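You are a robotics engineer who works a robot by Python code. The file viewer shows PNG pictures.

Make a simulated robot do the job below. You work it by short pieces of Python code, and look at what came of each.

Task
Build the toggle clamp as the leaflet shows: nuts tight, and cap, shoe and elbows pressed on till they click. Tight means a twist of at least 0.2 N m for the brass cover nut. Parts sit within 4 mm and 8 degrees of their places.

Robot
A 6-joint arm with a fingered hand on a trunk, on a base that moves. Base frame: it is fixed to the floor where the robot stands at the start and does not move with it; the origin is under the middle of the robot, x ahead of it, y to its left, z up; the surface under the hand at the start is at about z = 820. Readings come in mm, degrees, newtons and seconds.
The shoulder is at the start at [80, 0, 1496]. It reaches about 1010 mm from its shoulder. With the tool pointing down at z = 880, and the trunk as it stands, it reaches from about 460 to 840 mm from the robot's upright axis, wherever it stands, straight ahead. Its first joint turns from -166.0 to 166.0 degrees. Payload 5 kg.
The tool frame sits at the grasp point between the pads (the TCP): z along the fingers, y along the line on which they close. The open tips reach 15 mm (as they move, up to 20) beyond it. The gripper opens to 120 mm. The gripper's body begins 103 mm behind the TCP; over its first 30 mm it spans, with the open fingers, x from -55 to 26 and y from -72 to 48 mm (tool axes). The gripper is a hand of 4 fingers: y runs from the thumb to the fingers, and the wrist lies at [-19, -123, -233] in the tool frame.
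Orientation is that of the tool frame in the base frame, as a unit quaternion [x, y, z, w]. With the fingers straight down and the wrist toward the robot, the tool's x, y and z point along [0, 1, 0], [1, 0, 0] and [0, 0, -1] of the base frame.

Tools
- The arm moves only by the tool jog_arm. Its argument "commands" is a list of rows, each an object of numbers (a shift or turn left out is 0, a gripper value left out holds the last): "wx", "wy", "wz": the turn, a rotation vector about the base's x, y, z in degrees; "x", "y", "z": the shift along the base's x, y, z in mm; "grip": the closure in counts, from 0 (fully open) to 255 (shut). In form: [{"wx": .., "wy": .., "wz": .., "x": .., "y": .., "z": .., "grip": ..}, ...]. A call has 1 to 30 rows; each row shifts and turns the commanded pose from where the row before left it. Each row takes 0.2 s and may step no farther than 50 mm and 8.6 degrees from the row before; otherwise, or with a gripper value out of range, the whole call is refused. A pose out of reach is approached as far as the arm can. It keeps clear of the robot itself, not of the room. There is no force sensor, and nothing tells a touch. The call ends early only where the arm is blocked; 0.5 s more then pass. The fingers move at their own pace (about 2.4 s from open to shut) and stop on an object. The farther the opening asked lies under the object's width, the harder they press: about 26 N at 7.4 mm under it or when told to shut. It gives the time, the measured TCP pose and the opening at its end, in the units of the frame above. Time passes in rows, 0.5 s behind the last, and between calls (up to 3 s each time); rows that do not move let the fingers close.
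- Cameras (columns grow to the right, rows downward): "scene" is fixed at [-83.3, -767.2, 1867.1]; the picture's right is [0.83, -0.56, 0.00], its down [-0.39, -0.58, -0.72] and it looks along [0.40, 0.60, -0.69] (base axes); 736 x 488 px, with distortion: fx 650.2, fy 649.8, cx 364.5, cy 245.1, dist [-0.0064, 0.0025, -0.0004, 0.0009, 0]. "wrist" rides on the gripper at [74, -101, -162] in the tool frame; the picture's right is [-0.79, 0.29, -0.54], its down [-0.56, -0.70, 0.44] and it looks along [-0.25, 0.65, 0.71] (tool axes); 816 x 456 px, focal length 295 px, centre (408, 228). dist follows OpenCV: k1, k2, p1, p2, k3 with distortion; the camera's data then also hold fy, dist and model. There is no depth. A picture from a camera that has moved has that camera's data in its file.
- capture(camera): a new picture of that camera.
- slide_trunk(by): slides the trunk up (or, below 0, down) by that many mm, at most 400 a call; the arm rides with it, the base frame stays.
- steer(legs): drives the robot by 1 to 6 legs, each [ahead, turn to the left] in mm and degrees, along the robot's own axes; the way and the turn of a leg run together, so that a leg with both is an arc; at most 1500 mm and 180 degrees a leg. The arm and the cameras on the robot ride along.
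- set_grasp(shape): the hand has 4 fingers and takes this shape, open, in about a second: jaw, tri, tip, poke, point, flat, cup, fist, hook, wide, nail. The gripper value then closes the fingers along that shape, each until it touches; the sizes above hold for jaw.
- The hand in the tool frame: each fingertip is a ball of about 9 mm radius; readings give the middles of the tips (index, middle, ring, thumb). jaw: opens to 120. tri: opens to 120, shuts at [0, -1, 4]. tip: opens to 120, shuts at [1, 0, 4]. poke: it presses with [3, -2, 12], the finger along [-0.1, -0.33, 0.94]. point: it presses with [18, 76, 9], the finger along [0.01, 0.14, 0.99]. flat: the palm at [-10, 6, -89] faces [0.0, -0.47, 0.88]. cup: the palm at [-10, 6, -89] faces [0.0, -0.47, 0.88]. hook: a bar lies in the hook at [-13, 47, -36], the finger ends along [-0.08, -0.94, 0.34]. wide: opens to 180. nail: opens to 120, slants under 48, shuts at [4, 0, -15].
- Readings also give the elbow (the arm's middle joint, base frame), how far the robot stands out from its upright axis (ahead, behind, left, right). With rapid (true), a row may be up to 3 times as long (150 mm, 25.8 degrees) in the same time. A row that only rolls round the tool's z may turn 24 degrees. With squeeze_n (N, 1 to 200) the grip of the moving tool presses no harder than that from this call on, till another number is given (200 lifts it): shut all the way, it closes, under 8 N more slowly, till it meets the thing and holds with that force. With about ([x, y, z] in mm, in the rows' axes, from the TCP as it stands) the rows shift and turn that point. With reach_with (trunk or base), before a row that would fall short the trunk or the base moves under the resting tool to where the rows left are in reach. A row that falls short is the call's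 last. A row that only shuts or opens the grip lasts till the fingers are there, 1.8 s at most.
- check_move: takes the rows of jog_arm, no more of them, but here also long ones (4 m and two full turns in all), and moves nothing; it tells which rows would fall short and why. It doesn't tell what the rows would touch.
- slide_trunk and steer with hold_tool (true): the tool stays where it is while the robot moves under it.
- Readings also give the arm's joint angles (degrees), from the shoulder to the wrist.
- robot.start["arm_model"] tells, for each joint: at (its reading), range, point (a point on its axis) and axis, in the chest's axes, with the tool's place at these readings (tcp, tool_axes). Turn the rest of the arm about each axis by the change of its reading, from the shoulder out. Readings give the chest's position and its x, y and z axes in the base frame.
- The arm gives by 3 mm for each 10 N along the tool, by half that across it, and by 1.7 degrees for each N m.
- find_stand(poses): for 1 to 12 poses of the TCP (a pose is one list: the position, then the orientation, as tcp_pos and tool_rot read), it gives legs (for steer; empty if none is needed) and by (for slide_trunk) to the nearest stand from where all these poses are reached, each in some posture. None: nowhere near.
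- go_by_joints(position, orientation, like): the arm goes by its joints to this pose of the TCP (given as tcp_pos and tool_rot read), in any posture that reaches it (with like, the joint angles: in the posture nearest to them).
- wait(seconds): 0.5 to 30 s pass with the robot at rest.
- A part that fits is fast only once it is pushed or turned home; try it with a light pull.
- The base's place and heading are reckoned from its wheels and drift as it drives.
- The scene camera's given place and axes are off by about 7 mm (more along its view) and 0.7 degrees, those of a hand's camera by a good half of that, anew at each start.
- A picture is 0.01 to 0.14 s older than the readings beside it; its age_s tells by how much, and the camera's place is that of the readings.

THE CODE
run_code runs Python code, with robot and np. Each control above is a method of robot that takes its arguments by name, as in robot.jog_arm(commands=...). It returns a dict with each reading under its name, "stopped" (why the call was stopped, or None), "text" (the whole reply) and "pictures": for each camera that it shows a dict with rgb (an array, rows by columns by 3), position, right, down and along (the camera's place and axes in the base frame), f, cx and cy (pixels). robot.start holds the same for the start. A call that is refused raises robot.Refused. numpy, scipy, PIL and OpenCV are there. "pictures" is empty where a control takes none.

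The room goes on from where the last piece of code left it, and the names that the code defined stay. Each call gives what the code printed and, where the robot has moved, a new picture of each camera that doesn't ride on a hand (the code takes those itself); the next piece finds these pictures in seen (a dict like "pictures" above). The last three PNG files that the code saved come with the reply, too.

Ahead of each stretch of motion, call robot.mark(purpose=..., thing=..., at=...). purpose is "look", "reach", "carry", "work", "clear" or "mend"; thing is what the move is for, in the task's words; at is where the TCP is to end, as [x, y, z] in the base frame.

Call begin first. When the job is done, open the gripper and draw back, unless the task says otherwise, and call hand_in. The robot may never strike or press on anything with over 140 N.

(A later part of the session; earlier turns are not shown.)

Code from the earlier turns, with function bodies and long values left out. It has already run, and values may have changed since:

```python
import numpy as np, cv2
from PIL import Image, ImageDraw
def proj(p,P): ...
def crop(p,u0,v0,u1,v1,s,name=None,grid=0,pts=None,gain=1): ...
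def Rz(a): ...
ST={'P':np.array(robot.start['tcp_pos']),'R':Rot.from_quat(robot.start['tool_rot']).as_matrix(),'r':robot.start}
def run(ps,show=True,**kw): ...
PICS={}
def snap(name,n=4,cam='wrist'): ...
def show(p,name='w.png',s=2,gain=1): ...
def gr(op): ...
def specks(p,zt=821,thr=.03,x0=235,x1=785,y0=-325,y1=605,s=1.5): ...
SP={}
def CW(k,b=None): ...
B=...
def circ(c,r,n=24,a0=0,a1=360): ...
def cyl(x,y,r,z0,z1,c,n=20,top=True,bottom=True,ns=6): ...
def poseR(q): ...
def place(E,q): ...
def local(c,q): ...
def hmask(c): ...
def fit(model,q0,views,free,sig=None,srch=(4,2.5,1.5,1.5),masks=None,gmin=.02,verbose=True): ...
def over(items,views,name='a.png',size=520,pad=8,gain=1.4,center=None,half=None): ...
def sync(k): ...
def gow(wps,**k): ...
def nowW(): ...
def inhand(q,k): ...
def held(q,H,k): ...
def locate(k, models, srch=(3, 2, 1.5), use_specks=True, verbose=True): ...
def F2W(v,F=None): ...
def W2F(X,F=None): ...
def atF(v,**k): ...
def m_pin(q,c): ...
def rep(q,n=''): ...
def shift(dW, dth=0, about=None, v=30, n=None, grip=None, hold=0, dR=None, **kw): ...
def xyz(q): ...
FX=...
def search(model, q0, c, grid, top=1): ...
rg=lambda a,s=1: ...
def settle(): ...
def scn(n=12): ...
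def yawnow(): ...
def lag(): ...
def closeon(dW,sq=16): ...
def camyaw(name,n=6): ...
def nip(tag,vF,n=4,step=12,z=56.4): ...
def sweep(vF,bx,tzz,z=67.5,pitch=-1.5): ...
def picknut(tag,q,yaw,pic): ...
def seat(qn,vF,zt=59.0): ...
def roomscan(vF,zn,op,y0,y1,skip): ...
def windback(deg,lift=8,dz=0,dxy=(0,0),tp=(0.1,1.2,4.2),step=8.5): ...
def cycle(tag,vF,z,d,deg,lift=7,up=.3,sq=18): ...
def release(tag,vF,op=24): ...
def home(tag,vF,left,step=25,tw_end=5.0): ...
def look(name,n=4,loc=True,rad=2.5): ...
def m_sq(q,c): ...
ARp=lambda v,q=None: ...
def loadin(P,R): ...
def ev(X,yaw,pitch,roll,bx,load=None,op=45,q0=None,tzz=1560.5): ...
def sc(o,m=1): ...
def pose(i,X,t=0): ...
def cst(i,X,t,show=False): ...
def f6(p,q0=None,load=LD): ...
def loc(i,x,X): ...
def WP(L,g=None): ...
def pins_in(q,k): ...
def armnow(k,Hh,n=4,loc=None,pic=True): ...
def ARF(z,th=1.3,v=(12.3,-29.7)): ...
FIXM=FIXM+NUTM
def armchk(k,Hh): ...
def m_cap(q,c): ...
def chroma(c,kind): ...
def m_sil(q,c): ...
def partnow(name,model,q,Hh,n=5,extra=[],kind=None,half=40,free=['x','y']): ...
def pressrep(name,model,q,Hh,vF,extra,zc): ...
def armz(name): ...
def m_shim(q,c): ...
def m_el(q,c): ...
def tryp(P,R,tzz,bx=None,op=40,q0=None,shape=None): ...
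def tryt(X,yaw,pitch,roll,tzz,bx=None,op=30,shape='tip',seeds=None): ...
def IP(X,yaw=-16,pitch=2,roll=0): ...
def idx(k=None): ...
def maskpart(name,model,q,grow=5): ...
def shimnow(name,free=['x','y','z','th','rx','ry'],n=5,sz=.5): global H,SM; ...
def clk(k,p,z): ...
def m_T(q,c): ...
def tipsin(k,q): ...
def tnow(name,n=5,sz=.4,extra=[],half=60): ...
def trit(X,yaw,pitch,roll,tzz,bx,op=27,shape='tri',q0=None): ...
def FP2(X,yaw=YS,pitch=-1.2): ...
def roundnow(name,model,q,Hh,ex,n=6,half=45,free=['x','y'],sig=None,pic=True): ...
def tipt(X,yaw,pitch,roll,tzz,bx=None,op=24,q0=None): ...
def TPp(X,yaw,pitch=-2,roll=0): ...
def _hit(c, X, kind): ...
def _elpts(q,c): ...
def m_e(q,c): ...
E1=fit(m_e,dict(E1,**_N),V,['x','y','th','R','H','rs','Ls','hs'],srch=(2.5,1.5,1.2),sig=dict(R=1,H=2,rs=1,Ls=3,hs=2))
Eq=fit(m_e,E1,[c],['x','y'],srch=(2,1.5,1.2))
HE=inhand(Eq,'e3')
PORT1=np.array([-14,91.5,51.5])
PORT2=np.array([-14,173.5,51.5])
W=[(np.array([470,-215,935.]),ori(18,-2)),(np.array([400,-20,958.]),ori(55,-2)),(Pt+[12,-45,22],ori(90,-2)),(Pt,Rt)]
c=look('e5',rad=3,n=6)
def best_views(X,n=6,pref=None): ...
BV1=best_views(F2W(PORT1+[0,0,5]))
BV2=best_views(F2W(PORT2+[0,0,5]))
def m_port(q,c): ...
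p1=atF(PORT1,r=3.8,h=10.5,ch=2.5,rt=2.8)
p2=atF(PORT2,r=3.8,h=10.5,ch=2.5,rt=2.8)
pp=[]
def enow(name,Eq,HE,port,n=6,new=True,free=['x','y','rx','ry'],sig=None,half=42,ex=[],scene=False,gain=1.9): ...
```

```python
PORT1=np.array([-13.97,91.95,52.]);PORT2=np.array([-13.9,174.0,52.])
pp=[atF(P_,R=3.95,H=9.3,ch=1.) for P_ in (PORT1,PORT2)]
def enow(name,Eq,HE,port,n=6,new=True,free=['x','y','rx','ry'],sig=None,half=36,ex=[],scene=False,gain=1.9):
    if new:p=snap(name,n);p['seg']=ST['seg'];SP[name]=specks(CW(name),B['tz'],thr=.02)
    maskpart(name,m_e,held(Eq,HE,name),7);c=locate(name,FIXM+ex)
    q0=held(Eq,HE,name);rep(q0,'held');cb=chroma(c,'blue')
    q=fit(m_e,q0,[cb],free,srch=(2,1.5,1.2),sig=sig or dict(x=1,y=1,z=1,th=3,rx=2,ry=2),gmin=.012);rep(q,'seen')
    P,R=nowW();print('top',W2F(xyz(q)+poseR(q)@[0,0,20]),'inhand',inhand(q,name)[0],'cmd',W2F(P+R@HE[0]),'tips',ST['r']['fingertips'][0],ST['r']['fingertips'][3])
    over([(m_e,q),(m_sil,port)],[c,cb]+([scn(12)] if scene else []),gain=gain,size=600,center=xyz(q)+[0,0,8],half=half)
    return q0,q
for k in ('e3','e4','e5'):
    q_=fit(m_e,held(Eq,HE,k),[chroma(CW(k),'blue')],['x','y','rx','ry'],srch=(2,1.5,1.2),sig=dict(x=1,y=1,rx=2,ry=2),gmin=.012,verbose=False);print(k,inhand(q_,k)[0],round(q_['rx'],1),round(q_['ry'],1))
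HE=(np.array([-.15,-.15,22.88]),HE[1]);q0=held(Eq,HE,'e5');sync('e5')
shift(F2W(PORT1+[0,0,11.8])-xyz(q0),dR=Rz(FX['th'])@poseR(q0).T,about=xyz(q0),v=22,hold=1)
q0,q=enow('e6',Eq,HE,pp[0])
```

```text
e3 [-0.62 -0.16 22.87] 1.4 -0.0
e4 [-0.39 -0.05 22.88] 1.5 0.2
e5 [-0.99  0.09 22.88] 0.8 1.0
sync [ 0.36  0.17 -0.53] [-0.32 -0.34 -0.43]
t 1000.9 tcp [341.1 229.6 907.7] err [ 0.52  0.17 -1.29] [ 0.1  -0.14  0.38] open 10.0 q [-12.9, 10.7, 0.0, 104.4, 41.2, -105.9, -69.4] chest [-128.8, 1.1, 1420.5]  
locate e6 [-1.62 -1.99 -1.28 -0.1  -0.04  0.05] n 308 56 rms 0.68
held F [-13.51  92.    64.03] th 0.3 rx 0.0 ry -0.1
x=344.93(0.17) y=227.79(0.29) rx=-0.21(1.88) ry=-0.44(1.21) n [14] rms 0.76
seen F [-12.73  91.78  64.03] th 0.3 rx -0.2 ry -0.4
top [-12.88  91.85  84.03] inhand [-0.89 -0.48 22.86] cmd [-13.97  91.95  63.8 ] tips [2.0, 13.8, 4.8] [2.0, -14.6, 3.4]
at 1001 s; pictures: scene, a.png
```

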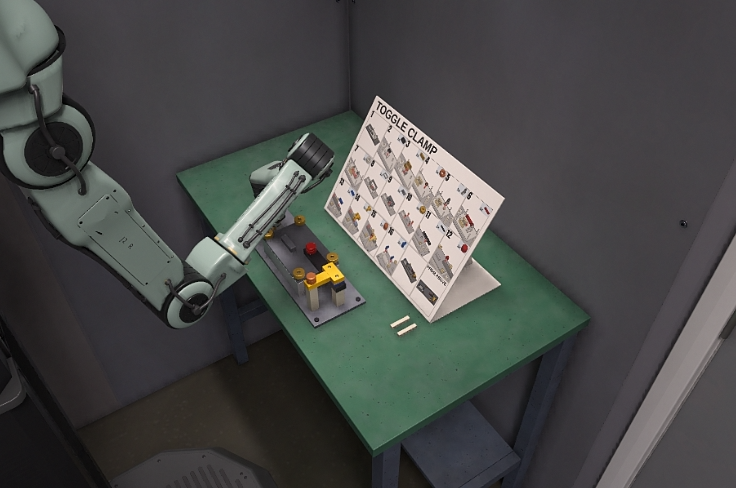

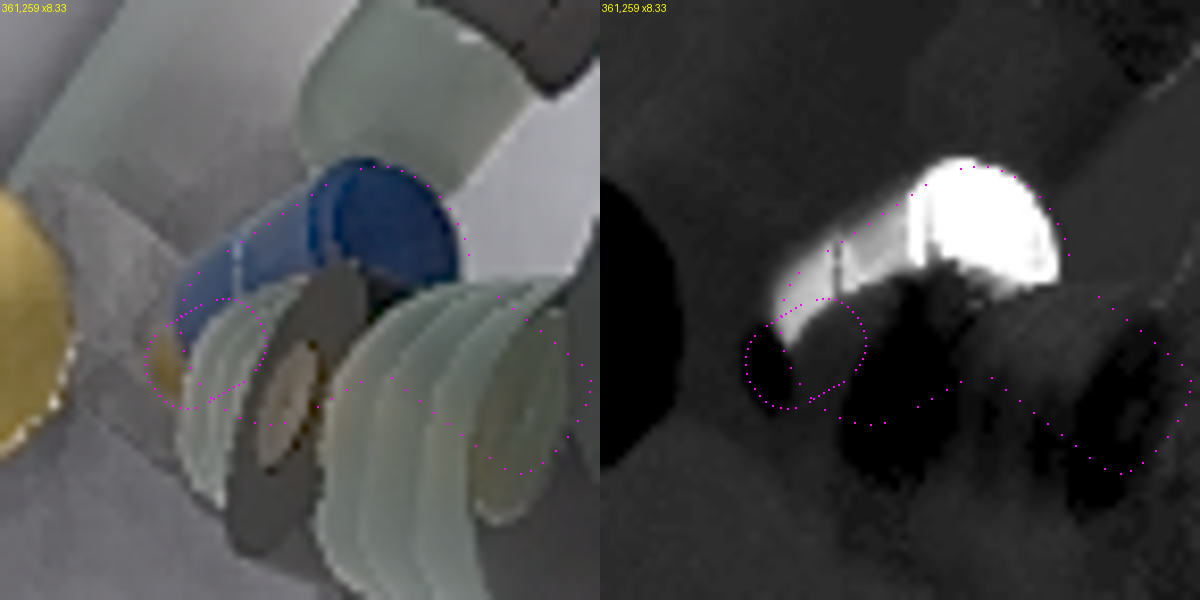

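```python
c=CW('e6');cb=chroma(c,'blue');q0=held(Eq,HE,'e6')
qs=search(m_e,q0,cb,dict(x=rg(2.5,.25),y=rg(2.5,.25)))
q=fit(m_e,qs,[cb],['x','y','rx','ry'],srch=(1.5,1.2),sig=dict(x=1,y=1,rx=2,ry=2),gmin=.012);rep(q);print(inhand(q,'e6')[0])
ims=[]
for k in ('e3','e4','e5','e6'):
    qq=held(q,inhand(q,'e6'),k);cc=CW(k);ims.append(crop(cc,372,262,432,322,10,gain=1.8,pts=proj(cc,place(m_e(qq,local(cc,qq)),qq)[:,:3])))
M=Image.new('RGB',(1200,1200))
for i,im in enumerate(ims):M.paste(im,((i%2)*600,(i//2)*600))
M.save('a.png')
```

```text
x=343.38(0.40) y=229.38(0.37) rx=-0.07(1.96) ry=0.22(1.90) n [7] rms 0.40
 F [-14.3   93.35  64.03] th 0.3 rx -0.1 ry 0.2
[ 0.44  1.29 22.94]
at 1001 s; pictures: a.png
```

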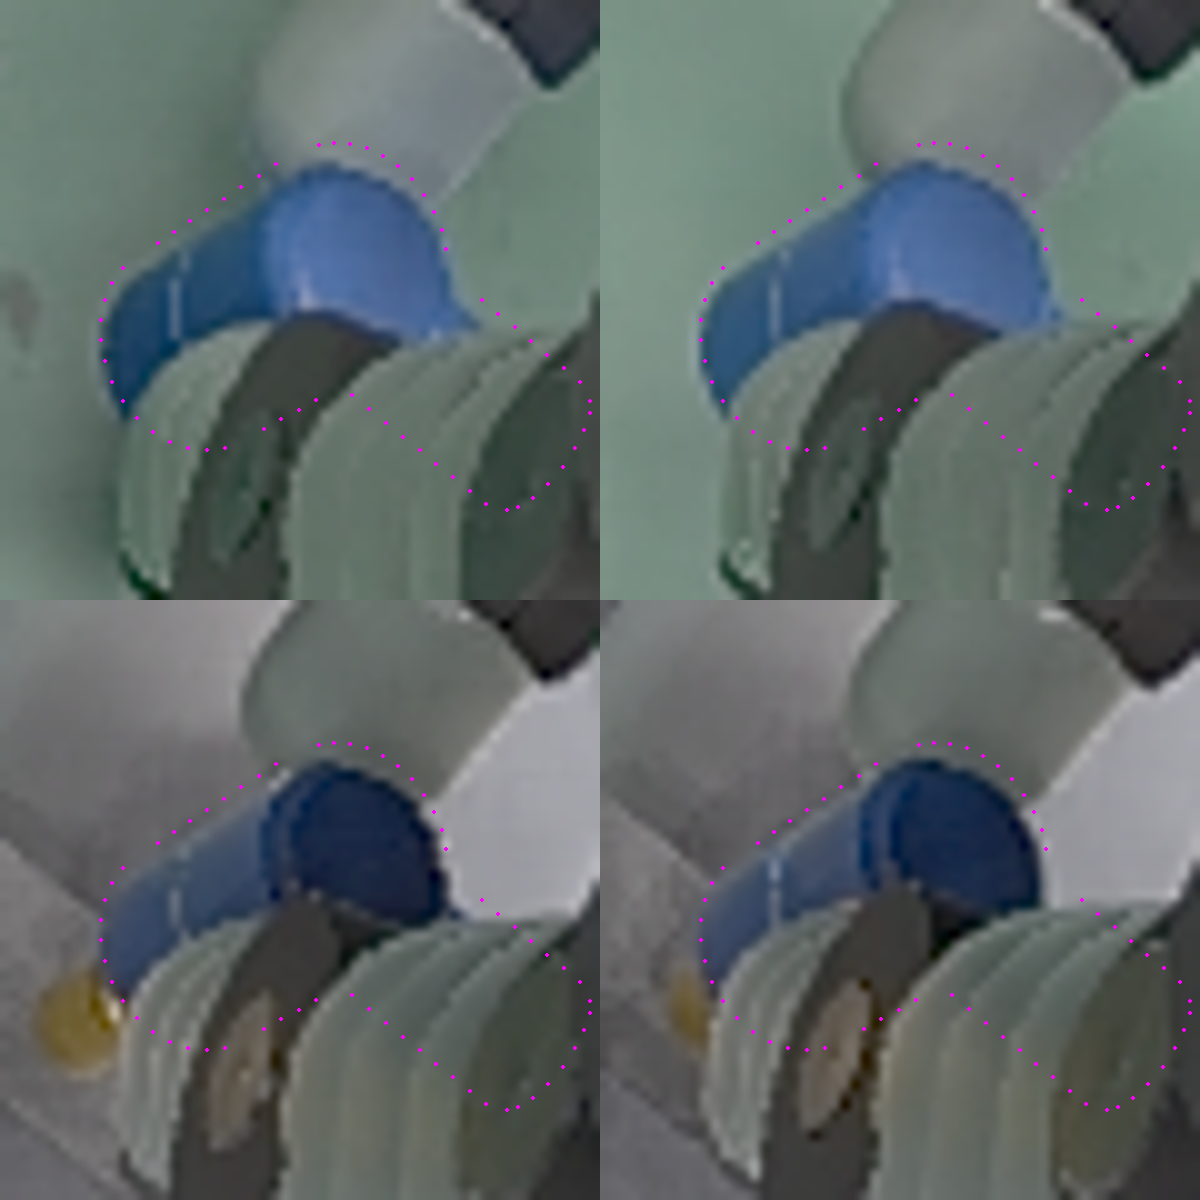

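```python
TMK=np.zeros((456,816),np.uint8);cv2.fillPoly(TMK,[np.array([(380,301),(385,296),(391,292),(398,290),(403,288),(408,289),(414,291),(422,290),(460,286),(460,360),(372,360)])],255)
for k in ('e3','e4','e5','e6'):
    for nm,cc in (('rgb',CW(k)),('blue',chroma(CW(k),'blue'))):
        q_=fit(m_e,held(Eq,HE,k),[cc],['x','y','rx','ry'],srch=(2,1.5,1.2),sig=dict(x=1,y=1,rx=1.5,ry=1.5),gmin=.012,verbose=False,masks=[TMK]);h_=inhand(q_,k);print(k,nm,h_[0],(HE[1].T@h_[1])[:2,2]*57.3,W2F(xyz(q_)))
over([(m_e,q_),(m_sil,pp[0])],[CW('e6')],gain=1.9,size=600,center=xyz(q_)+[0,0,8],half=30)
```

```text
e3 rgb [-0.2  -0.23 22.88] [ 0.46 -0.27] [ 284.11 -378.04   -0.07]
e3 blue [-0.61 -0.35 22.87] [-0.41 -0.56] [ 283.92 -378.42   -0.07]
e4 rgb [ 0.02 -0.06 22.88] [ 0.47 -0.59] [ 270.39 -377.84   32.4 ]
e4 blue [-0.34 -0.39 22.87] [-0.27 -0.52] [ 270.   -378.14   32.4 ]
e5 rgb [-0.36 -0.75 22.86] [0.21 0.98] [-13.38  91.09  69.97]
e5 blue [-0.88 -0.74 22.86] [-1.76 -0.34] [-12.86  91.16  69.97]
e6 rgb [-0.17 -0.61 22.86] [-0.45  0.86] [-13.42  91.55  64.03]
e6 blue [-0.79 -0.86 22.85] [-2.23  0.46] [-12.77  91.39  64.03]
at 1001 s; pictures: a.png
```

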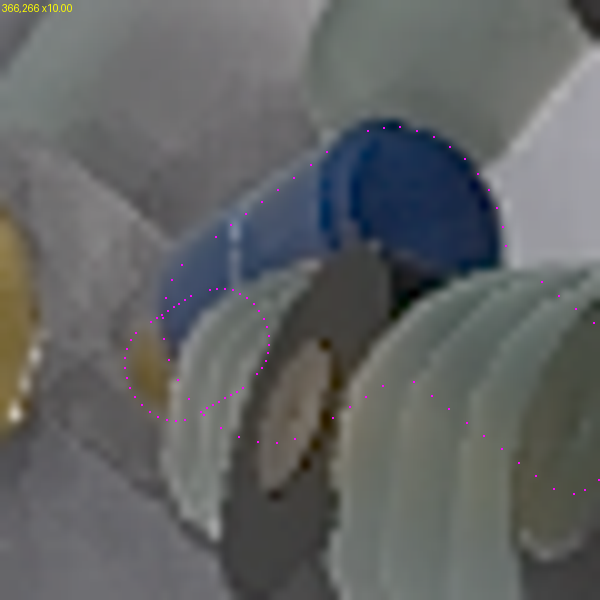

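```python
HE=(np.array([.2,-.1,22.88]),HE[1])
def enow(name,Eq,HE,port,n=6,new=True,free=['x','y','rx','ry'],sig=None,half=32,ex=[],scene=False,gain=1.9,mask=None):
    if new:p=snap(name,n);p['seg']=ST['seg'];SP[name]=specks(CW(name),B['tz'],thr=.02)
    maskpart(name,m_e,held(Eq,HE,name),7);c=locate(name,FIXM+ex)
    q0=held(Eq,HE,name);rep(q0,'held')
    q=fit(m_e,q0,[c],free,srch=(2,1.5,1.2),sig=sig or dict(x=1,y=1,z=1,th=3,rx=2,ry=2),gmin=.012,masks=[TMK if mask is None else mask]);rep(q,'seen')
    P,R=nowW();print('inhand',inhand(q,name)[0],'cmd',W2F(P+R@HE[0]),'tips',ST['r']['fingertips'][0],ST['r']['fingertips'][3])
    over([(m_e,q),(m_sil,port)],[c]+([scn(12)] if scene else []),gain=gain,size=600,center=xyz(q)+[0,0,10],half=half)
    return q0,q
P,R=ST['P'],ST['R']
run([(P+[-.1,0,-z],R,None) for z in (1.5,3.2,5,5)])
q0,q=enow('e7',Eq,HE,pp[0])
```

```text
t 1001.8 tcp [340.  229.7 903.2] err [-0.48  0.27 -0.79] [ 0.1  -0.14  0.38] open 10.0 q [-12.9, 10.5, 0.0, 103.9, 41.1, -105.3, -69.9] chest [-128.9, 1.1, 1420.5]  
locate e7 [ 0.93 -1.46  0.38 -0.15 -0.01  0.02] n 307 58 rms 0.64
held F [-14.02  91.87  59.9 ] th 0.3 rx 0.1 ry -0.2
x=343.79(0.14) y=228.34(0.30) rx=1.99(1.00) ry=-1.00(0.66) n [24] rms 0.66
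seen F [-13.88  92.32  59.9 ] th 0.3 rx 2.0 ry -1.0
inhand [ 0.    0.33 22.9 ] cmd [-14.42  91.95  58.8 ] tips [2.6, 12.5, 5.2] [0.5, -15.6, 2.5]
at 1002 s; pictures: scene, a.png
```

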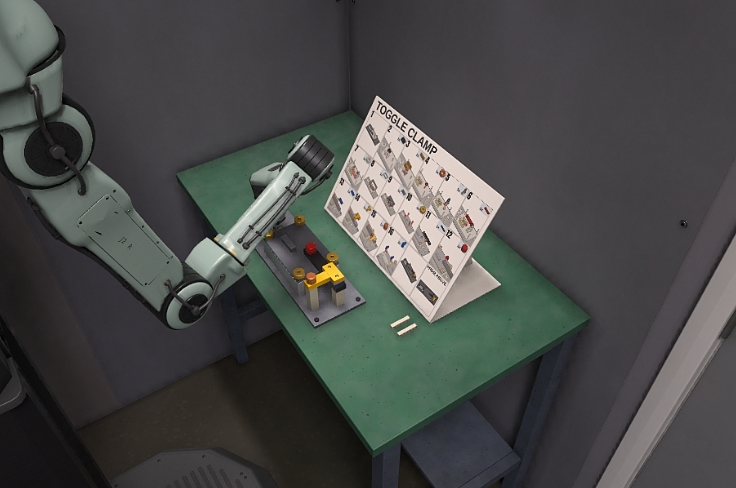

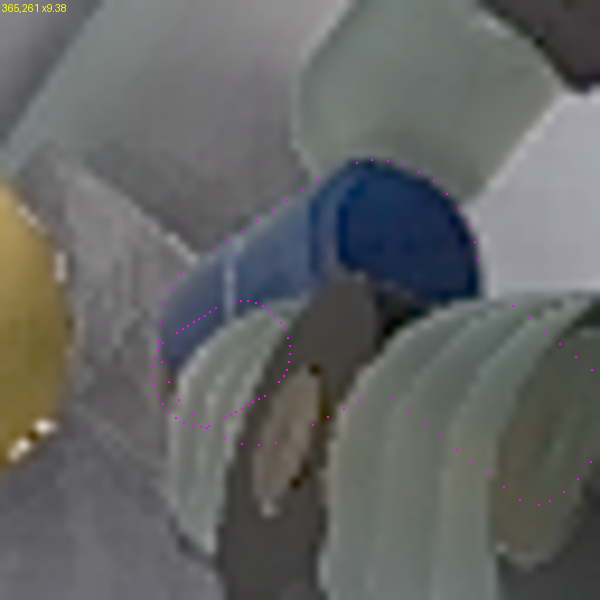

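```python
P,R=ST['P'],ST['R']
run([(P+[0,0,-z],R,None) for z in (1.3,2.6,4,4)])
q0,q=enow('e8',Eq,HE,pp[0])
```

```text
t 1002.7 tcp [340.5 229.6 899.5] err [ 0.02  0.17 -0.49] [ 0.1  -0.14  0.38] open 9.9 q [-12.9, 10.4, 0.0, 103.4, 40.9, -104.8, -70.4] chest [-128.9, 1.1, 1420.5]  
locate e8 [ 0.57 -1.73  0.03 -0.08 -0.07 -0.08] n 297 56 rms 0.63
held F [-14.13  92.25  55.14] th 0.3 rx 0.0 ry -0.2
x=343.91(0.16) y=228.81(0.33) rx=2.17(1.10) ry=-0.79(0.71) n [23] rms 0.71
seen F [-13.76  92.79  55.14] th 0.3 rx 2.2 ry -0.8
inhand [-0.24  0.38 22.9 ] cmd [-14.42  91.95  54.8 ] tips [2.6, 12.5, 5.2] [0.5, -15.6, 2.5]
at 1003 s; pictures: scene, a.png
```

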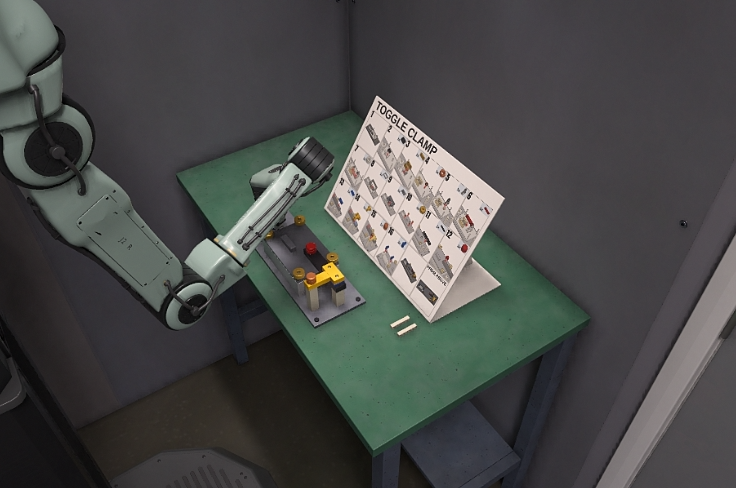

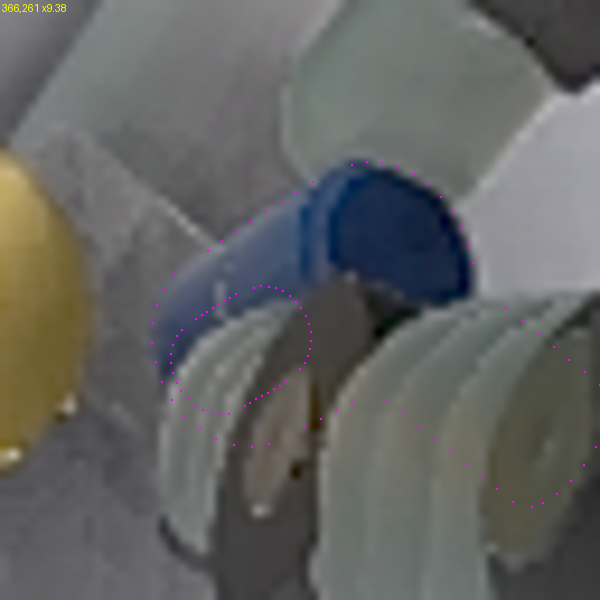

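```python
P,R=ST['P'],ST['R']
run([(P+[.2,0,-1.2],R,None),(P+[.2,0,-2.4],R,None),(P+[.2,0,-2.4],R,gr(27)),(P+[.2,0,-2.4],R,gr(27))]);settle()
p=snap('e9',8);p['seg']=ST['seg'];SP['e9']=specks(CW('e9'),B['tz'],thr=.02)
EP=dict(Eq,**atF(PORT1),rx=0,ry=0);maskpart('e9',m_e,EP,7);c=locate('e9',FIXM)
print(ST['r']['fingertips'])
over([(m_e,EP)],[c],gain=1.9,size=900,center=xyz(EP)+[5,0,12],half=36)
```

```text
t 1004.8 tcp [340.6 229.4 897.4] err [-0.08 -0.03 -0.19] [ 0.1  -0.14  0.38] open 27.4 q [-12.9, 10.3, 0.0, 103.1, 40.9, -104.6, -70.6] chest [-128.9, 1.1, 1420.5]  
t 1005.3 tcp [340.6 229.4 897.4] err [-0.08 -0.03 -0.19] [ 0.1  -0.14  0.38] open 27.4 q [-12.9, 10.3, 0.0, 103.1, 40.9, -104.6, -70.6] chest [-128.9, 1.1, 1420.5]  
locate e9 [-0.85 -2.02 -0.29 -0.21 -0.1  -0.04] n 298 52 rms 0.66
[[0.9, 22.6, 5.2], [-11.5, -3.3, -55.9], [-33.4, -8.2, -65.5], [0.7, -24.2, 3.7]]
at 1005 s; pictures: scene, a.png
```

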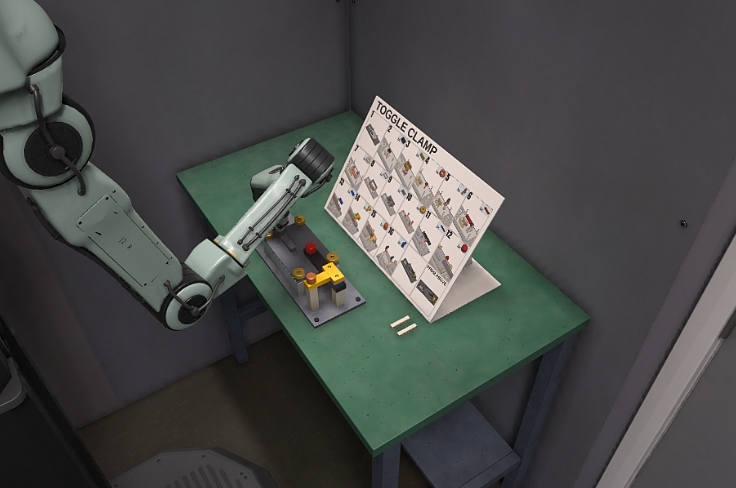

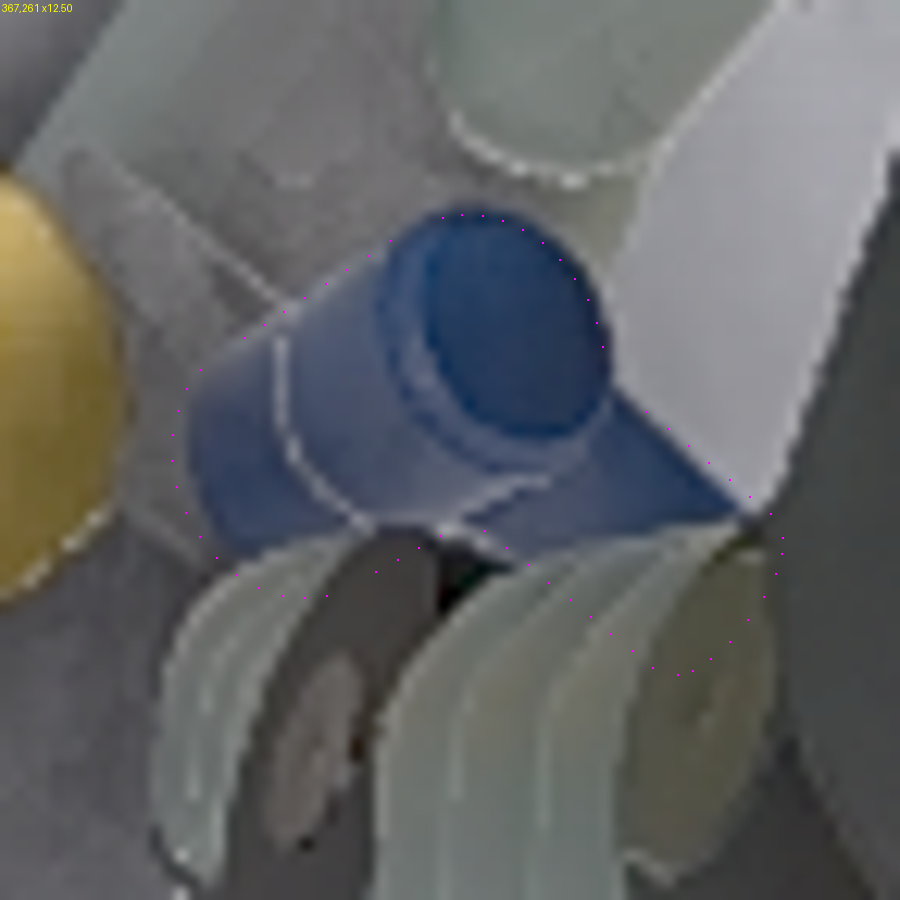

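```python
def pmask(pts,org,s):
    m=np.zeros((456,816),np.uint8);cv2.fillPoly(m,[np.round(np.array(pts)/s+org-.5).astype(np.int32)],255);return m
M9=pmask([(130,700),(180,580),(240,535),(360,505),(440,505),(520,540),(600,510),(740,500),(800,400),(900,150),(900,900),(130,900)],(367,261),12.5)
for th0 in (0,-6):
    q=fit(m_e,dict(EP,th=EP['th']+th0,z=EP['z']+1),[c],['x','y','z','th'],srch=(2,1.5,1.2),sig=dict(x=.3,y=.3,z=2,th=10),masks=[M9],gmin=.012);rep(q)
# the same edge in the picture of the elbow on the table (known direction), as a check of the model
c2=CW('e2');M2=pmask([(130,420),(190,345),(270,330),(330,340),(420,330),(470,150),(600,150),(600,600),(130,600)],(352,241),5.56)
q2=fit(m_e,E1,[c2],['x','y','z','th'],srch=(2,1.5,1.2),sig=dict(x=.3,y=.3,z=2,th=10),masks=[M2],gmin=.012);print(E1['th'])
over([(m_e,q)],[c],gain=1.9,size=800,center=xyz(EP)+[5,0,12],half=32)
print(tipsin('e9',dict(q,th=97))[[0,2]])
```

```text
x=343.59(0.13) y=228.26(0.26) z=875.09(0.37) th=-6.41(0.81) n [32] rms 0.77
 F [-14.08  92.23  52.99] th -5.7 rx 0.0 ry 0.0
x=343.57(0.13) y=228.26(0.26) z=875.05(0.36) th=-6.45(0.81) n [32] rms 0.71
 F [-14.09  92.23  52.94] th -5.8 rx 0.0 ry 0.0
x=635.29(0.22) y=-245.17(0.19) z=821.71(0.37) th=-109.77(0.71) n [29] rms 0.50
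-108.26942041964081
[[ 21.5    0.48  18.74]
 [-25.32  -0.07  18.34]]
at 1005 s; pictures: a.png
```

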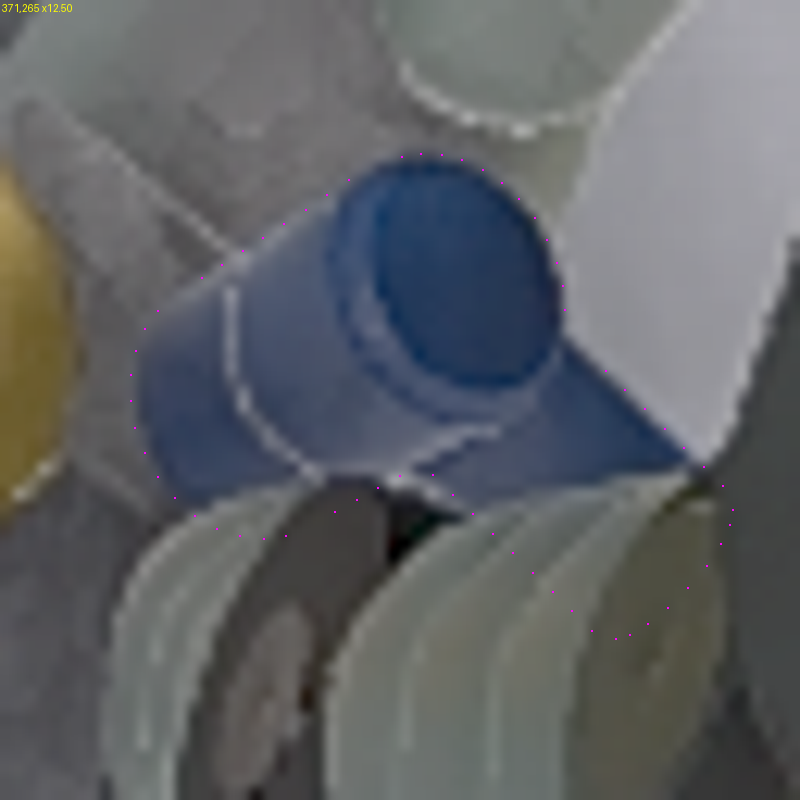

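```python
Eq1=q;sync('e9')
robot.mark(purpose='work',thing='blue elbow (turn true and press home)',at=list(map(float,ST['P']+[0,1,-7])))
closeon(Rz(97)@[1.2,0,-.8],sq=14)
shift([0,0,0],dth=6,about=F2W(PORT1),n=2,hold=1)
p=snap('e10',6);p['seg']=ST['seg'];SP['e10']=specks(CW('e10'),B['tz'],thr=.02);maskpart('e10',m_e,EP,7);c=locate('e10',FIXM)
q=fit(m_e,dict(Eq1,th=FX['th']),[c],['x','y','z'],srch=(2,1.5,1.2),sig=dict(x=.3,y=.3,z=2),masks=[TMK],gmin=.012);rep(q);HE=inhand(q,'e10');print(HE[0],ST['r']['fingertips'],yawnow())
ims=[]
for k in ('e3','e4','e8','e10'):
    qq=held(q,HE,k);cc=CW(k);ims.append(crop(cc,378,266,432,320,10,gain=1.8,pts=proj(cc,place(m_e(qq,local(cc,qq)),qq)[:,:3])))
M=Image.new('RGB',(1080,1080))
for i,im in enumerate(ims):M.paste(im,((i%2)*540,(i//2)*540))
M.save('a.png')
```

```text
sync [ 0.49 -0.14  0.69] [ 0.01 -0.13  0.32]
closed op 12.4 [[2.1, 13.1, 4.7], [-10.6, -3.5, -60.9], [-32.7, -7.8, -70.6], [0.0, -16.0, 2.8]] err [-0.5  0.  -0.3] lag [ 0.1  -0.01  0.06]
t 1007.7 tcp [340.5 230.9 896.7] err [-0.5   0.36 -0.78] [ 0.19  0.35 -0.18] open 10.7 q [-13.2, 12.3, 0.0, 100.2, 41.9, -107.5, -75.0] chest [-128.9, 1.2, 1420.5]  
locate e10 [-1.24 -0.92 -0.91 -0.2  -0.11 -0.08] n 283 54 rms 0.58
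x=343.61(0.11) y=228.29(0.28) z=874.69(0.38) n [23] rms 0.75
 F [-14.06  92.27  52.58] th 0.0 rx 0.0 ry 0.0
[ 0.15 -0.83 22.34] [[2.1, 13.1, 4.7], [-10.5, -2.2, -69.2], [-33.0, -5.3, -78.1], [0.0, -16.0, 2.8]] 103.41689816765314
at 1008 s; pictures: scene, a.png
```

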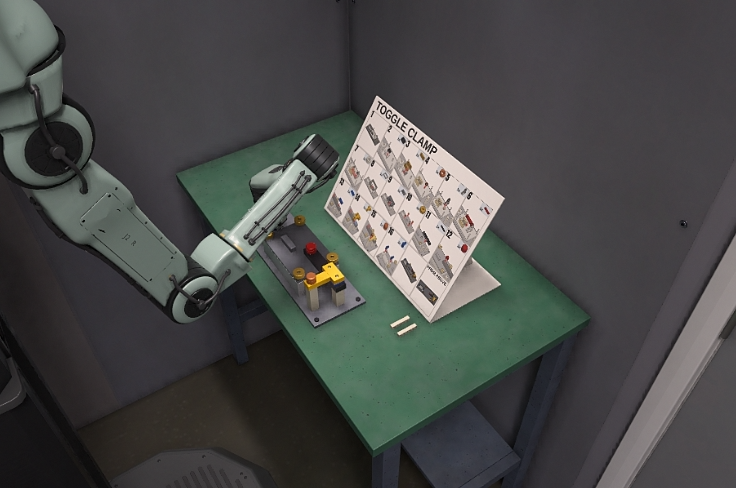

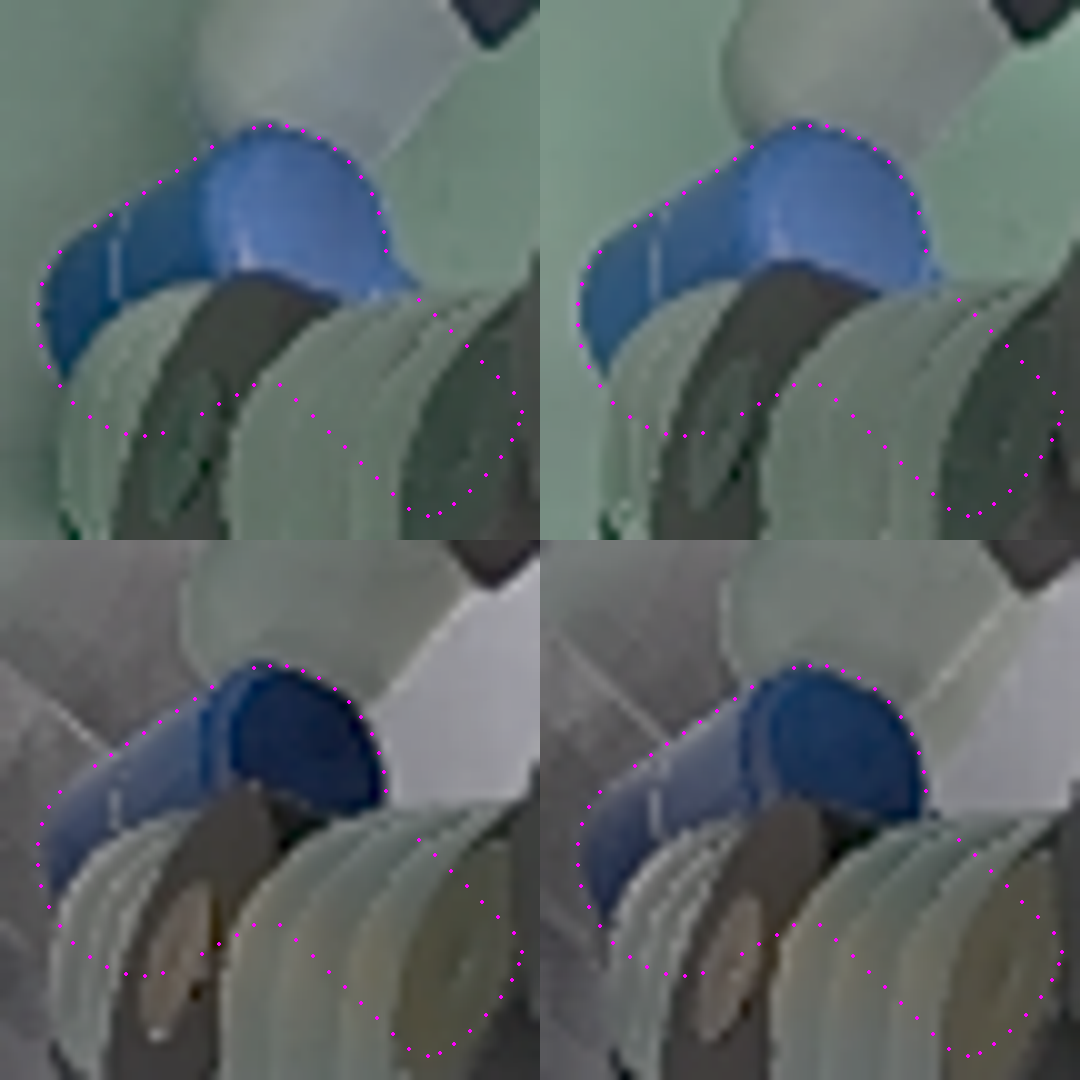

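```python
Eq=q
shift([0,0,-3.5],v=9,hold=1,squeeze_n=18)
q0,q=enow('e11',Eq,HE,pp[0],free=['x','y','z'],sig=dict(x=.25,y=.25,z=1.5))
Image.open('a.png').save('b.png')
shift([0,0,-3],v=8,hold=1)
q0,q=enow('e12',Eq,HE,pp[0],free=['x','y','z'],sig=dict(x=.25,y=.25,z=1.5))
```

```text
t 1008.4 tcp [341.7 230.1 895.4] err [ 0.7  -0.44  1.42] [ 0.31  0.25 -0.18] open 10.5 q [-13.1, 12.3, 0.0, 99.9, 41.9, -107.2, -75.2] chest [-129.0, 1.8, 1419.2]  
locate e11 [-1.17 -0.56  0.25 -0.17 -0.02 -0.05] n 282 55 rms 0.59
held F [-13.23  92.45  50.75] th -0.1 rx 0.3 ry -0.1
x=344.47(0.10) y=228.51(0.23) z=873.12(0.32) n [25] rms 0.85
seen F [-13.19  92.5   51.02] th -0.1 rx 0.3 ry -0.1
inhand [ 0.11 -0.78 22.07] cmd [-13.72  92.3   49.3 ] tips [3.1, 13.0, 5.1] [0.7, -15.6, 2.5]
t 1009.1 tcp [341.6 230.1 895. ] err [ 0.6  -0.44  4.02] [ 0.3   0.36 -0.18] open 10.7 q [-13.1, 12.3, 0.0, 99.7, 41.9, -107.1, -75.4] chest [-129.5, 1.7, 1419.2]  
locate e12 [-0.27 -1.65  1.25 -0.14  0.02 -0.12] n 286 56 rms 0.60
held F [-13.46  92.44  50.48] th -0.1 rx 0.4 ry -0.1
x=343.78(0.10) y=228.63(0.23) z=873.13(0.31) n [25] rms 0.82
seen F [-13.89  92.61  51.02] th -0.1 rx 0.4 ry -0.1
inhand [ 0.53 -0.54 21.8 ] cmd [-13.72  92.3   46.3 ] tips [3.1, 13.0, 5.1] [0.7, -15.6, 2.5]
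at 1009 s; pictures: scene, b.png, a.png
```

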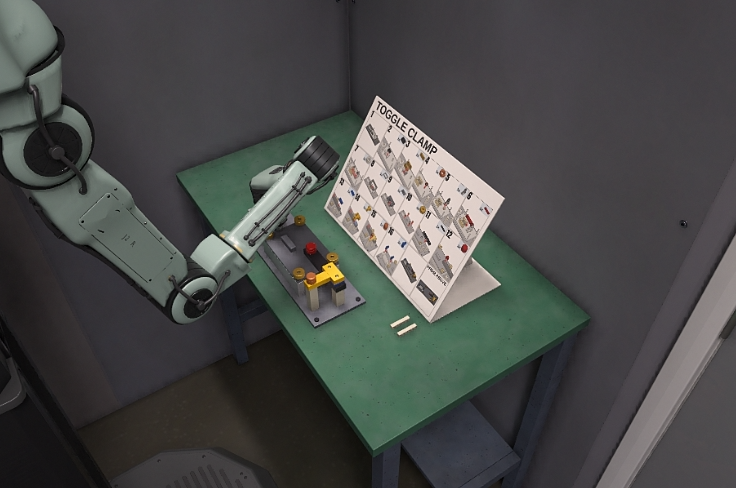

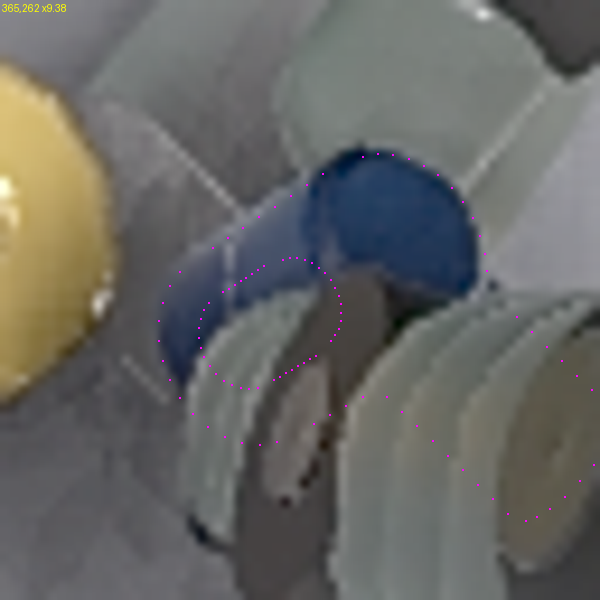

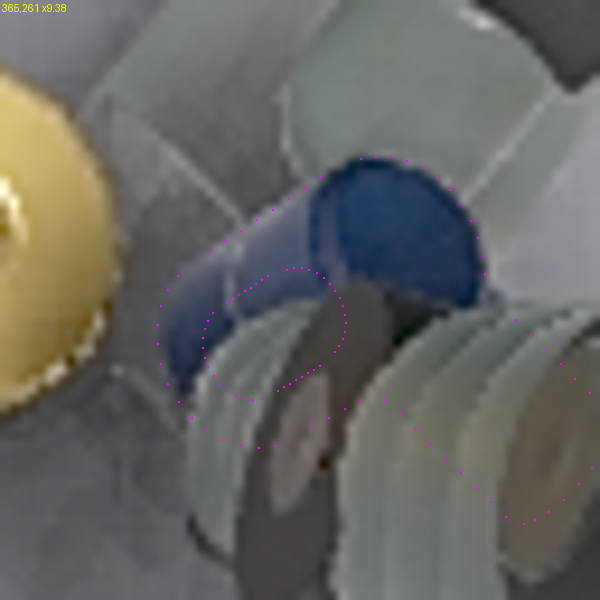

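```python
shift([0,0,-1.6],v=8,hold=1)
q0,q=enow('e13',Eq,HE,pp[0],free=['x','y','z'],sig=dict(x=.25,y=.25,z=1.5))
robot.mark(purpose='work',thing='blue elbow (light pull)',at=list(map(float,ST['P']+[0,0,8.5])))
shift([0,0,8.6],v=14,hold=1)
q0,q=enow('e14',Eq,HE,pp[0],free=['x','y','z'],sig=dict(x=.25,y=.25,z=1.5))
```

```text
t 1009.8 tcp [341.9 230.6 895.1] err [0.9  0.06 5.72] [ 0.43  0.26 -0.07] open 10.8 q [-13.1, 12.3, 0.0, 99.6, 41.9, -107.0, -75.5] chest [-129.3, 0.3, 1419.1]  
locate e13 [-0.05 -1.48  1.28 -0.14 -0.   -0.09] n 278 57 rms 0.59
held F [-13.15  92.45  50.13] th -0.0 rx 0.4 ry -0.2
x=344.53(0.11) y=228.50(0.23) z=873.11(0.32) n [24] rms 0.81
seen F [-13.14  92.49  51.  ] th -0.0 rx 0.4 ry -0.2
inhand [ 0.14 -0.76 21.47] cmd [-13.72  92.3   44.7 ] tips [3.1, 13.0, 5.1] [0.7, -15.6, 2.5]
t 1010.9 tcp [341.3 228.5 895.9] err [ 0.3  -2.04 -2.08] [ 0.17  0.46 -0.17] open 10.3 q [-13.1, 12.2, 0.0, 100.2, 42.0, -107.5, -75.1] chest [-128.0, 1.5, 1419.0]  
locate e14 [-0.02 -1.46 -0.48 -0.18  0.09 -0.08] n 280 54 rms 0.59
held F [-13.44  92.28  51.58] th -0.0 rx 0.2 ry 0.0
x=344.35(0.11) y=228.27(0.23) z=873.29(0.32) n [24] rms 1.01
seen F [-13.32  92.26  51.19] th -0.0 rx 0.2 ry 0.0
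inhand [ 0.03 -0.9  22.72] cmd [-13.72  92.3   53.3 ] tips [3.1, 13.0, 5.1] [0.7, -15.6, 2.5]
at 1011 s; pictures: scene, a.png
```

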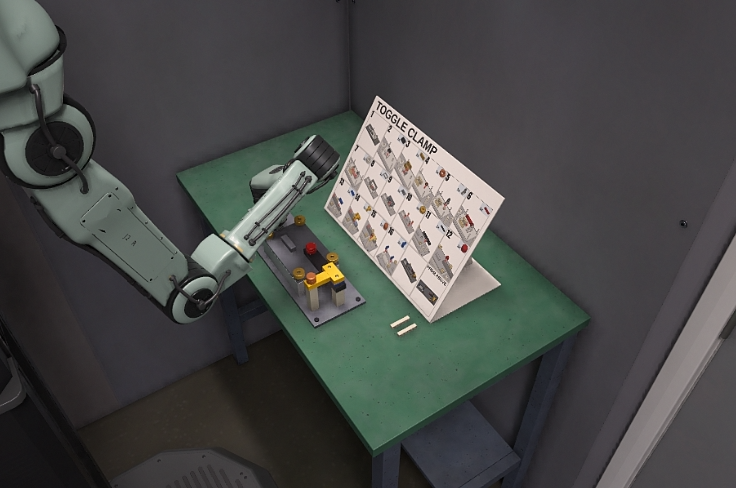

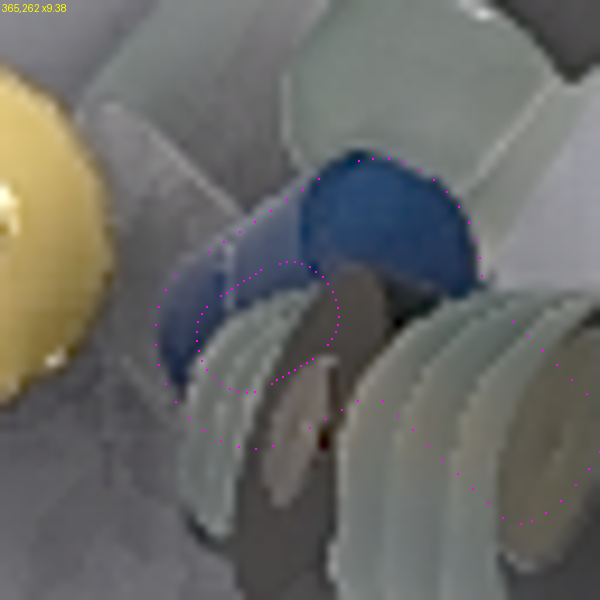

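```python
robot.mark(purpose='clear',thing='blue elbow',at=list(map(float,ST['P']+[0,0,30])))
P,R=ST['P'],ST['R']
run([(P+[0,0,-1.6],R,None),(P+[0,0,-1.6],R,gr(27)),(P+[0,0,-1.6],R,gr(27))]);settle()
p=snap('e15',8);p['seg']=ST['seg'];SP['e15']=specks(CW('e15'),B['tz'],thr=.02);maskpart('e15',m_e,EP,7);c=locate('e15',FIXM)
q=fit(m_e,dict(EP,z=EP['z']-.7),[c],['x','y','z','th'],srch=(2,1.5,1.2),sig=dict(x=.3,y=.3,z=2,th=10),masks=[M9],gmin=.012);rep(q)
over([(m_e,q)],[c],gain=1.9,size=800,center=xyz(EP)+[5,0,12],half=32)
```

```text
t 1012.7 tcp [341.4 228.4 895.9] err [ 0.4  -2.14 -0.48] [ 0.19  0.35 -0.18] open 29.3 q [-13.1, 12.3, 0.0, 100.0, 41.9, -107.4, -75.1] chest [-128.4, 2.0, 1419.5]  
t 1013.2 tcp [341.3 228.4 895.9] err [ 0.3  -2.14 -0.48] [ 0.19  0.35 -0.18] open 29.3 q [-13.1, 12.3, 0.0, 100.0, 41.9, -107.4, -75.1] chest [-128.5, 2.0, 1419.5]  
locate e15 [-0.34 -1.28 -0.21 -0.14  0.14 -0.08] n 281 55 rms 0.57
x=343.53(0.11) y=228.17(0.27) z=873.65(0.36) th=2.93(0.79) n [32] rms 0.62
 F [-14.13  92.15  51.54] th 3.6 rx 0.0 ry 0.0
at 1013 s; pictures: scene, a.png
```

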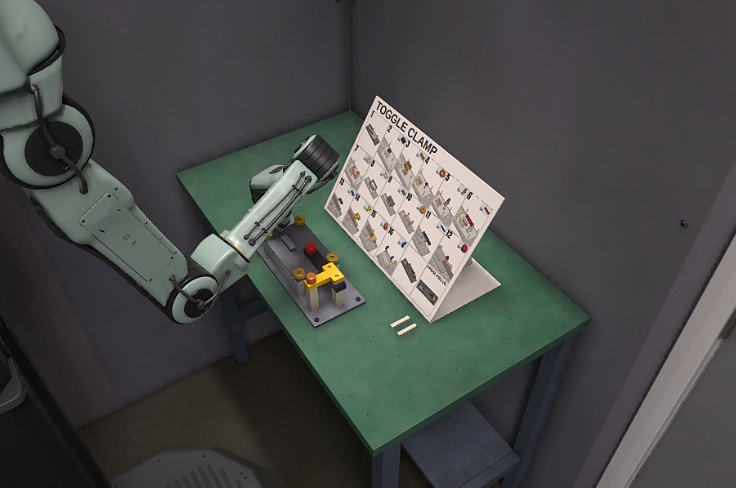

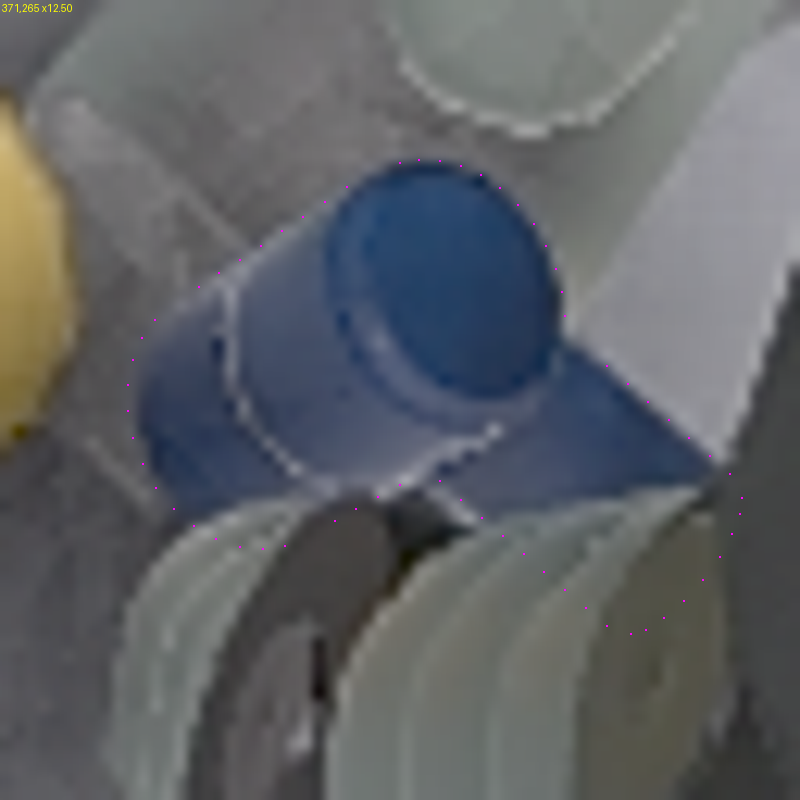

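```python
def spout_slope(k,q,t0=9.5,t1=17.5):
    c=CW(k);out=[]
    L=(c['rgb'].astype(np.float32)/255)**2.2;L=L[...,0]+L[...,1]
    cl=local(c,q);d=np.array([0,cl[1],cl[2]-18]);d/=np.linalg.norm(d);n=np.array([0,-d[2],d[1]]);n*=np.sign(n[1])
    for t in np.linspace(t0,t1,17):
        s=np.arange(-2,2.01,.05);X=np.array([t,0,q['hs']])+(q['rs']+s)[:,None]*n;uv=proj(c,X@poseR(q).T+xyz(q)).astype(np.float32)
        v=cv2.remap(L,uv[None,:,0],uv[None,:,1],cv2.INTER_LINEAR)[0];a,b=v[:12].mean(),v[-12:].mean();out.append((t,2-4*np.clip((v-a)/(b-a),0,1).mean()))
    o=np.array(out);p=np.polyfit(o[:,0],o[:,1],1)
    print(k,'th %.1f'%(q['th']),'slope -> %+.1f deg'%(np.degrees(p[0]/n[1])),'offset at 13: %.2f'%np.polyval(p,13),'res %.2f'%np.std(o[:,1]-np.polyval(p,o[:,0])))
spout_slope('e2',E1);spout_slope('e0',E1);spout_slope('sh1',E1);spout_slope('e9',Eq1);spout_slope('e15',q);E1P=q
```

```text
e2 th -108.3 slope -> -1.8 deg offset at 13: -0.27 res 0.07
e0 th -108.3 slope -> -3.9 deg offset at 13: -0.08 res 0.09
sh1 th -108.3 slope -> -0.1 deg offset at 13: -0.16 res 0.05
e9 th -6.5 slope -> +1.3 deg offset at 13: 0.03 res 0.04
e15 th 2.9 slope -> +0.8 deg offset at 13: 0.03 res 0.06
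at 1013 s; pictures: none, as the robot has not moved
```

```python
print(tipsin('e15',dict(q,th=103.4))[[0,2]])
robot.mark(purpose='work',thing='blue elbow (turn the spout true)',at=list(map(float,ST['P'])))
closeon([0,0,0],sq=14)
shift([0,0,0],dth=-5.5,about=F2W(PORT1),n=2,hold=1)
robot.mark(purpose='clear',thing='blue elbow',at=list(map(float,ST['P']+[0,0,30])))
P,R=ST['P'],ST['R'];run([(P,R,gr(27)),(P,R,gr(27))]);settle()
p=snap('e16',8);p['seg']=ST['seg'];SP['e16']=specks(CW('e16'),B['tz'],thr=.02);maskpart('e16',m_e,EP,7);c=locate('e16',FIXM)
q=fit(m_e,dict(EP,z=EP['z']-.7),[c],['x','y','z','th'],srch=(2,1.5,1.2),sig=dict(x=.3,y=.3,z=2,th=10),masks=[M9],gmin=.012);rep(q);spout_slope('e16',q)
over([(m_e,q)],[c],gain=1.9,size=700,center=xyz(EP)+[5,0,12],half=32)
```

```text
[[ 23.21  -0.12  18.24]
 [-25.43  -1.37  17.98]]
closed op 13.1 [[2.3, 12.9, 3.9], [-11.3, -3.3, -68.7], [-33.2, -5.8, -79.1], [-0.5, -15.4, 3.3]] err [ 0.2 -2.2 -0.9] lag [ 0.19  0.35 -0.29]
t 1016.4 tcp [340.8 228.5 895.5] err [-0.23 -1.99 -0.88] [0.19 0.33 0.03] open 13.1 q [-13.0, 10.5, 0.0, 102.4, 40.9, -104.7, -70.9] chest [-127.7, 2.8, 1418.6]  
t 1018.1 tcp [340.9 230.1 896.2] err [-0.13 -0.39 -0.18] [ 0.19  0.33 -0.08] open 29.1 q [-13.1, 10.5, 0.0, 102.6, 41.0, -104.7, -70.7] chest [-130.0, 1.3, 1420.1]  
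t 1018.6 tcp [341.  230.1 896.2] err [-0.03 -0.39 -0.18] [ 0.19  0.33 -0.08] open 29.1 q [-13.1, 10.5, 0.0, 102.6, 41.0, -104.7, -70.7] chest [-130.0, 1.3, 1420.1]  
locate e16 [-1.41 -2.   -0.4  -0.1  -0.23 -0.06] n 289 52 rms 0.68
x=343.57(0.13) y=228.17(0.27) z=874.23(0.37) th=-3.75(1.32) n [29] rms 0.63
 F [-14.09  92.15  52.13] th -3.1 rx 0.0 ry 0.0
e16 th -3.7 slope -> +5.3 deg offset at 13: 1.23 res 0.03
at 1019 s; pictures: scene, a.png
```

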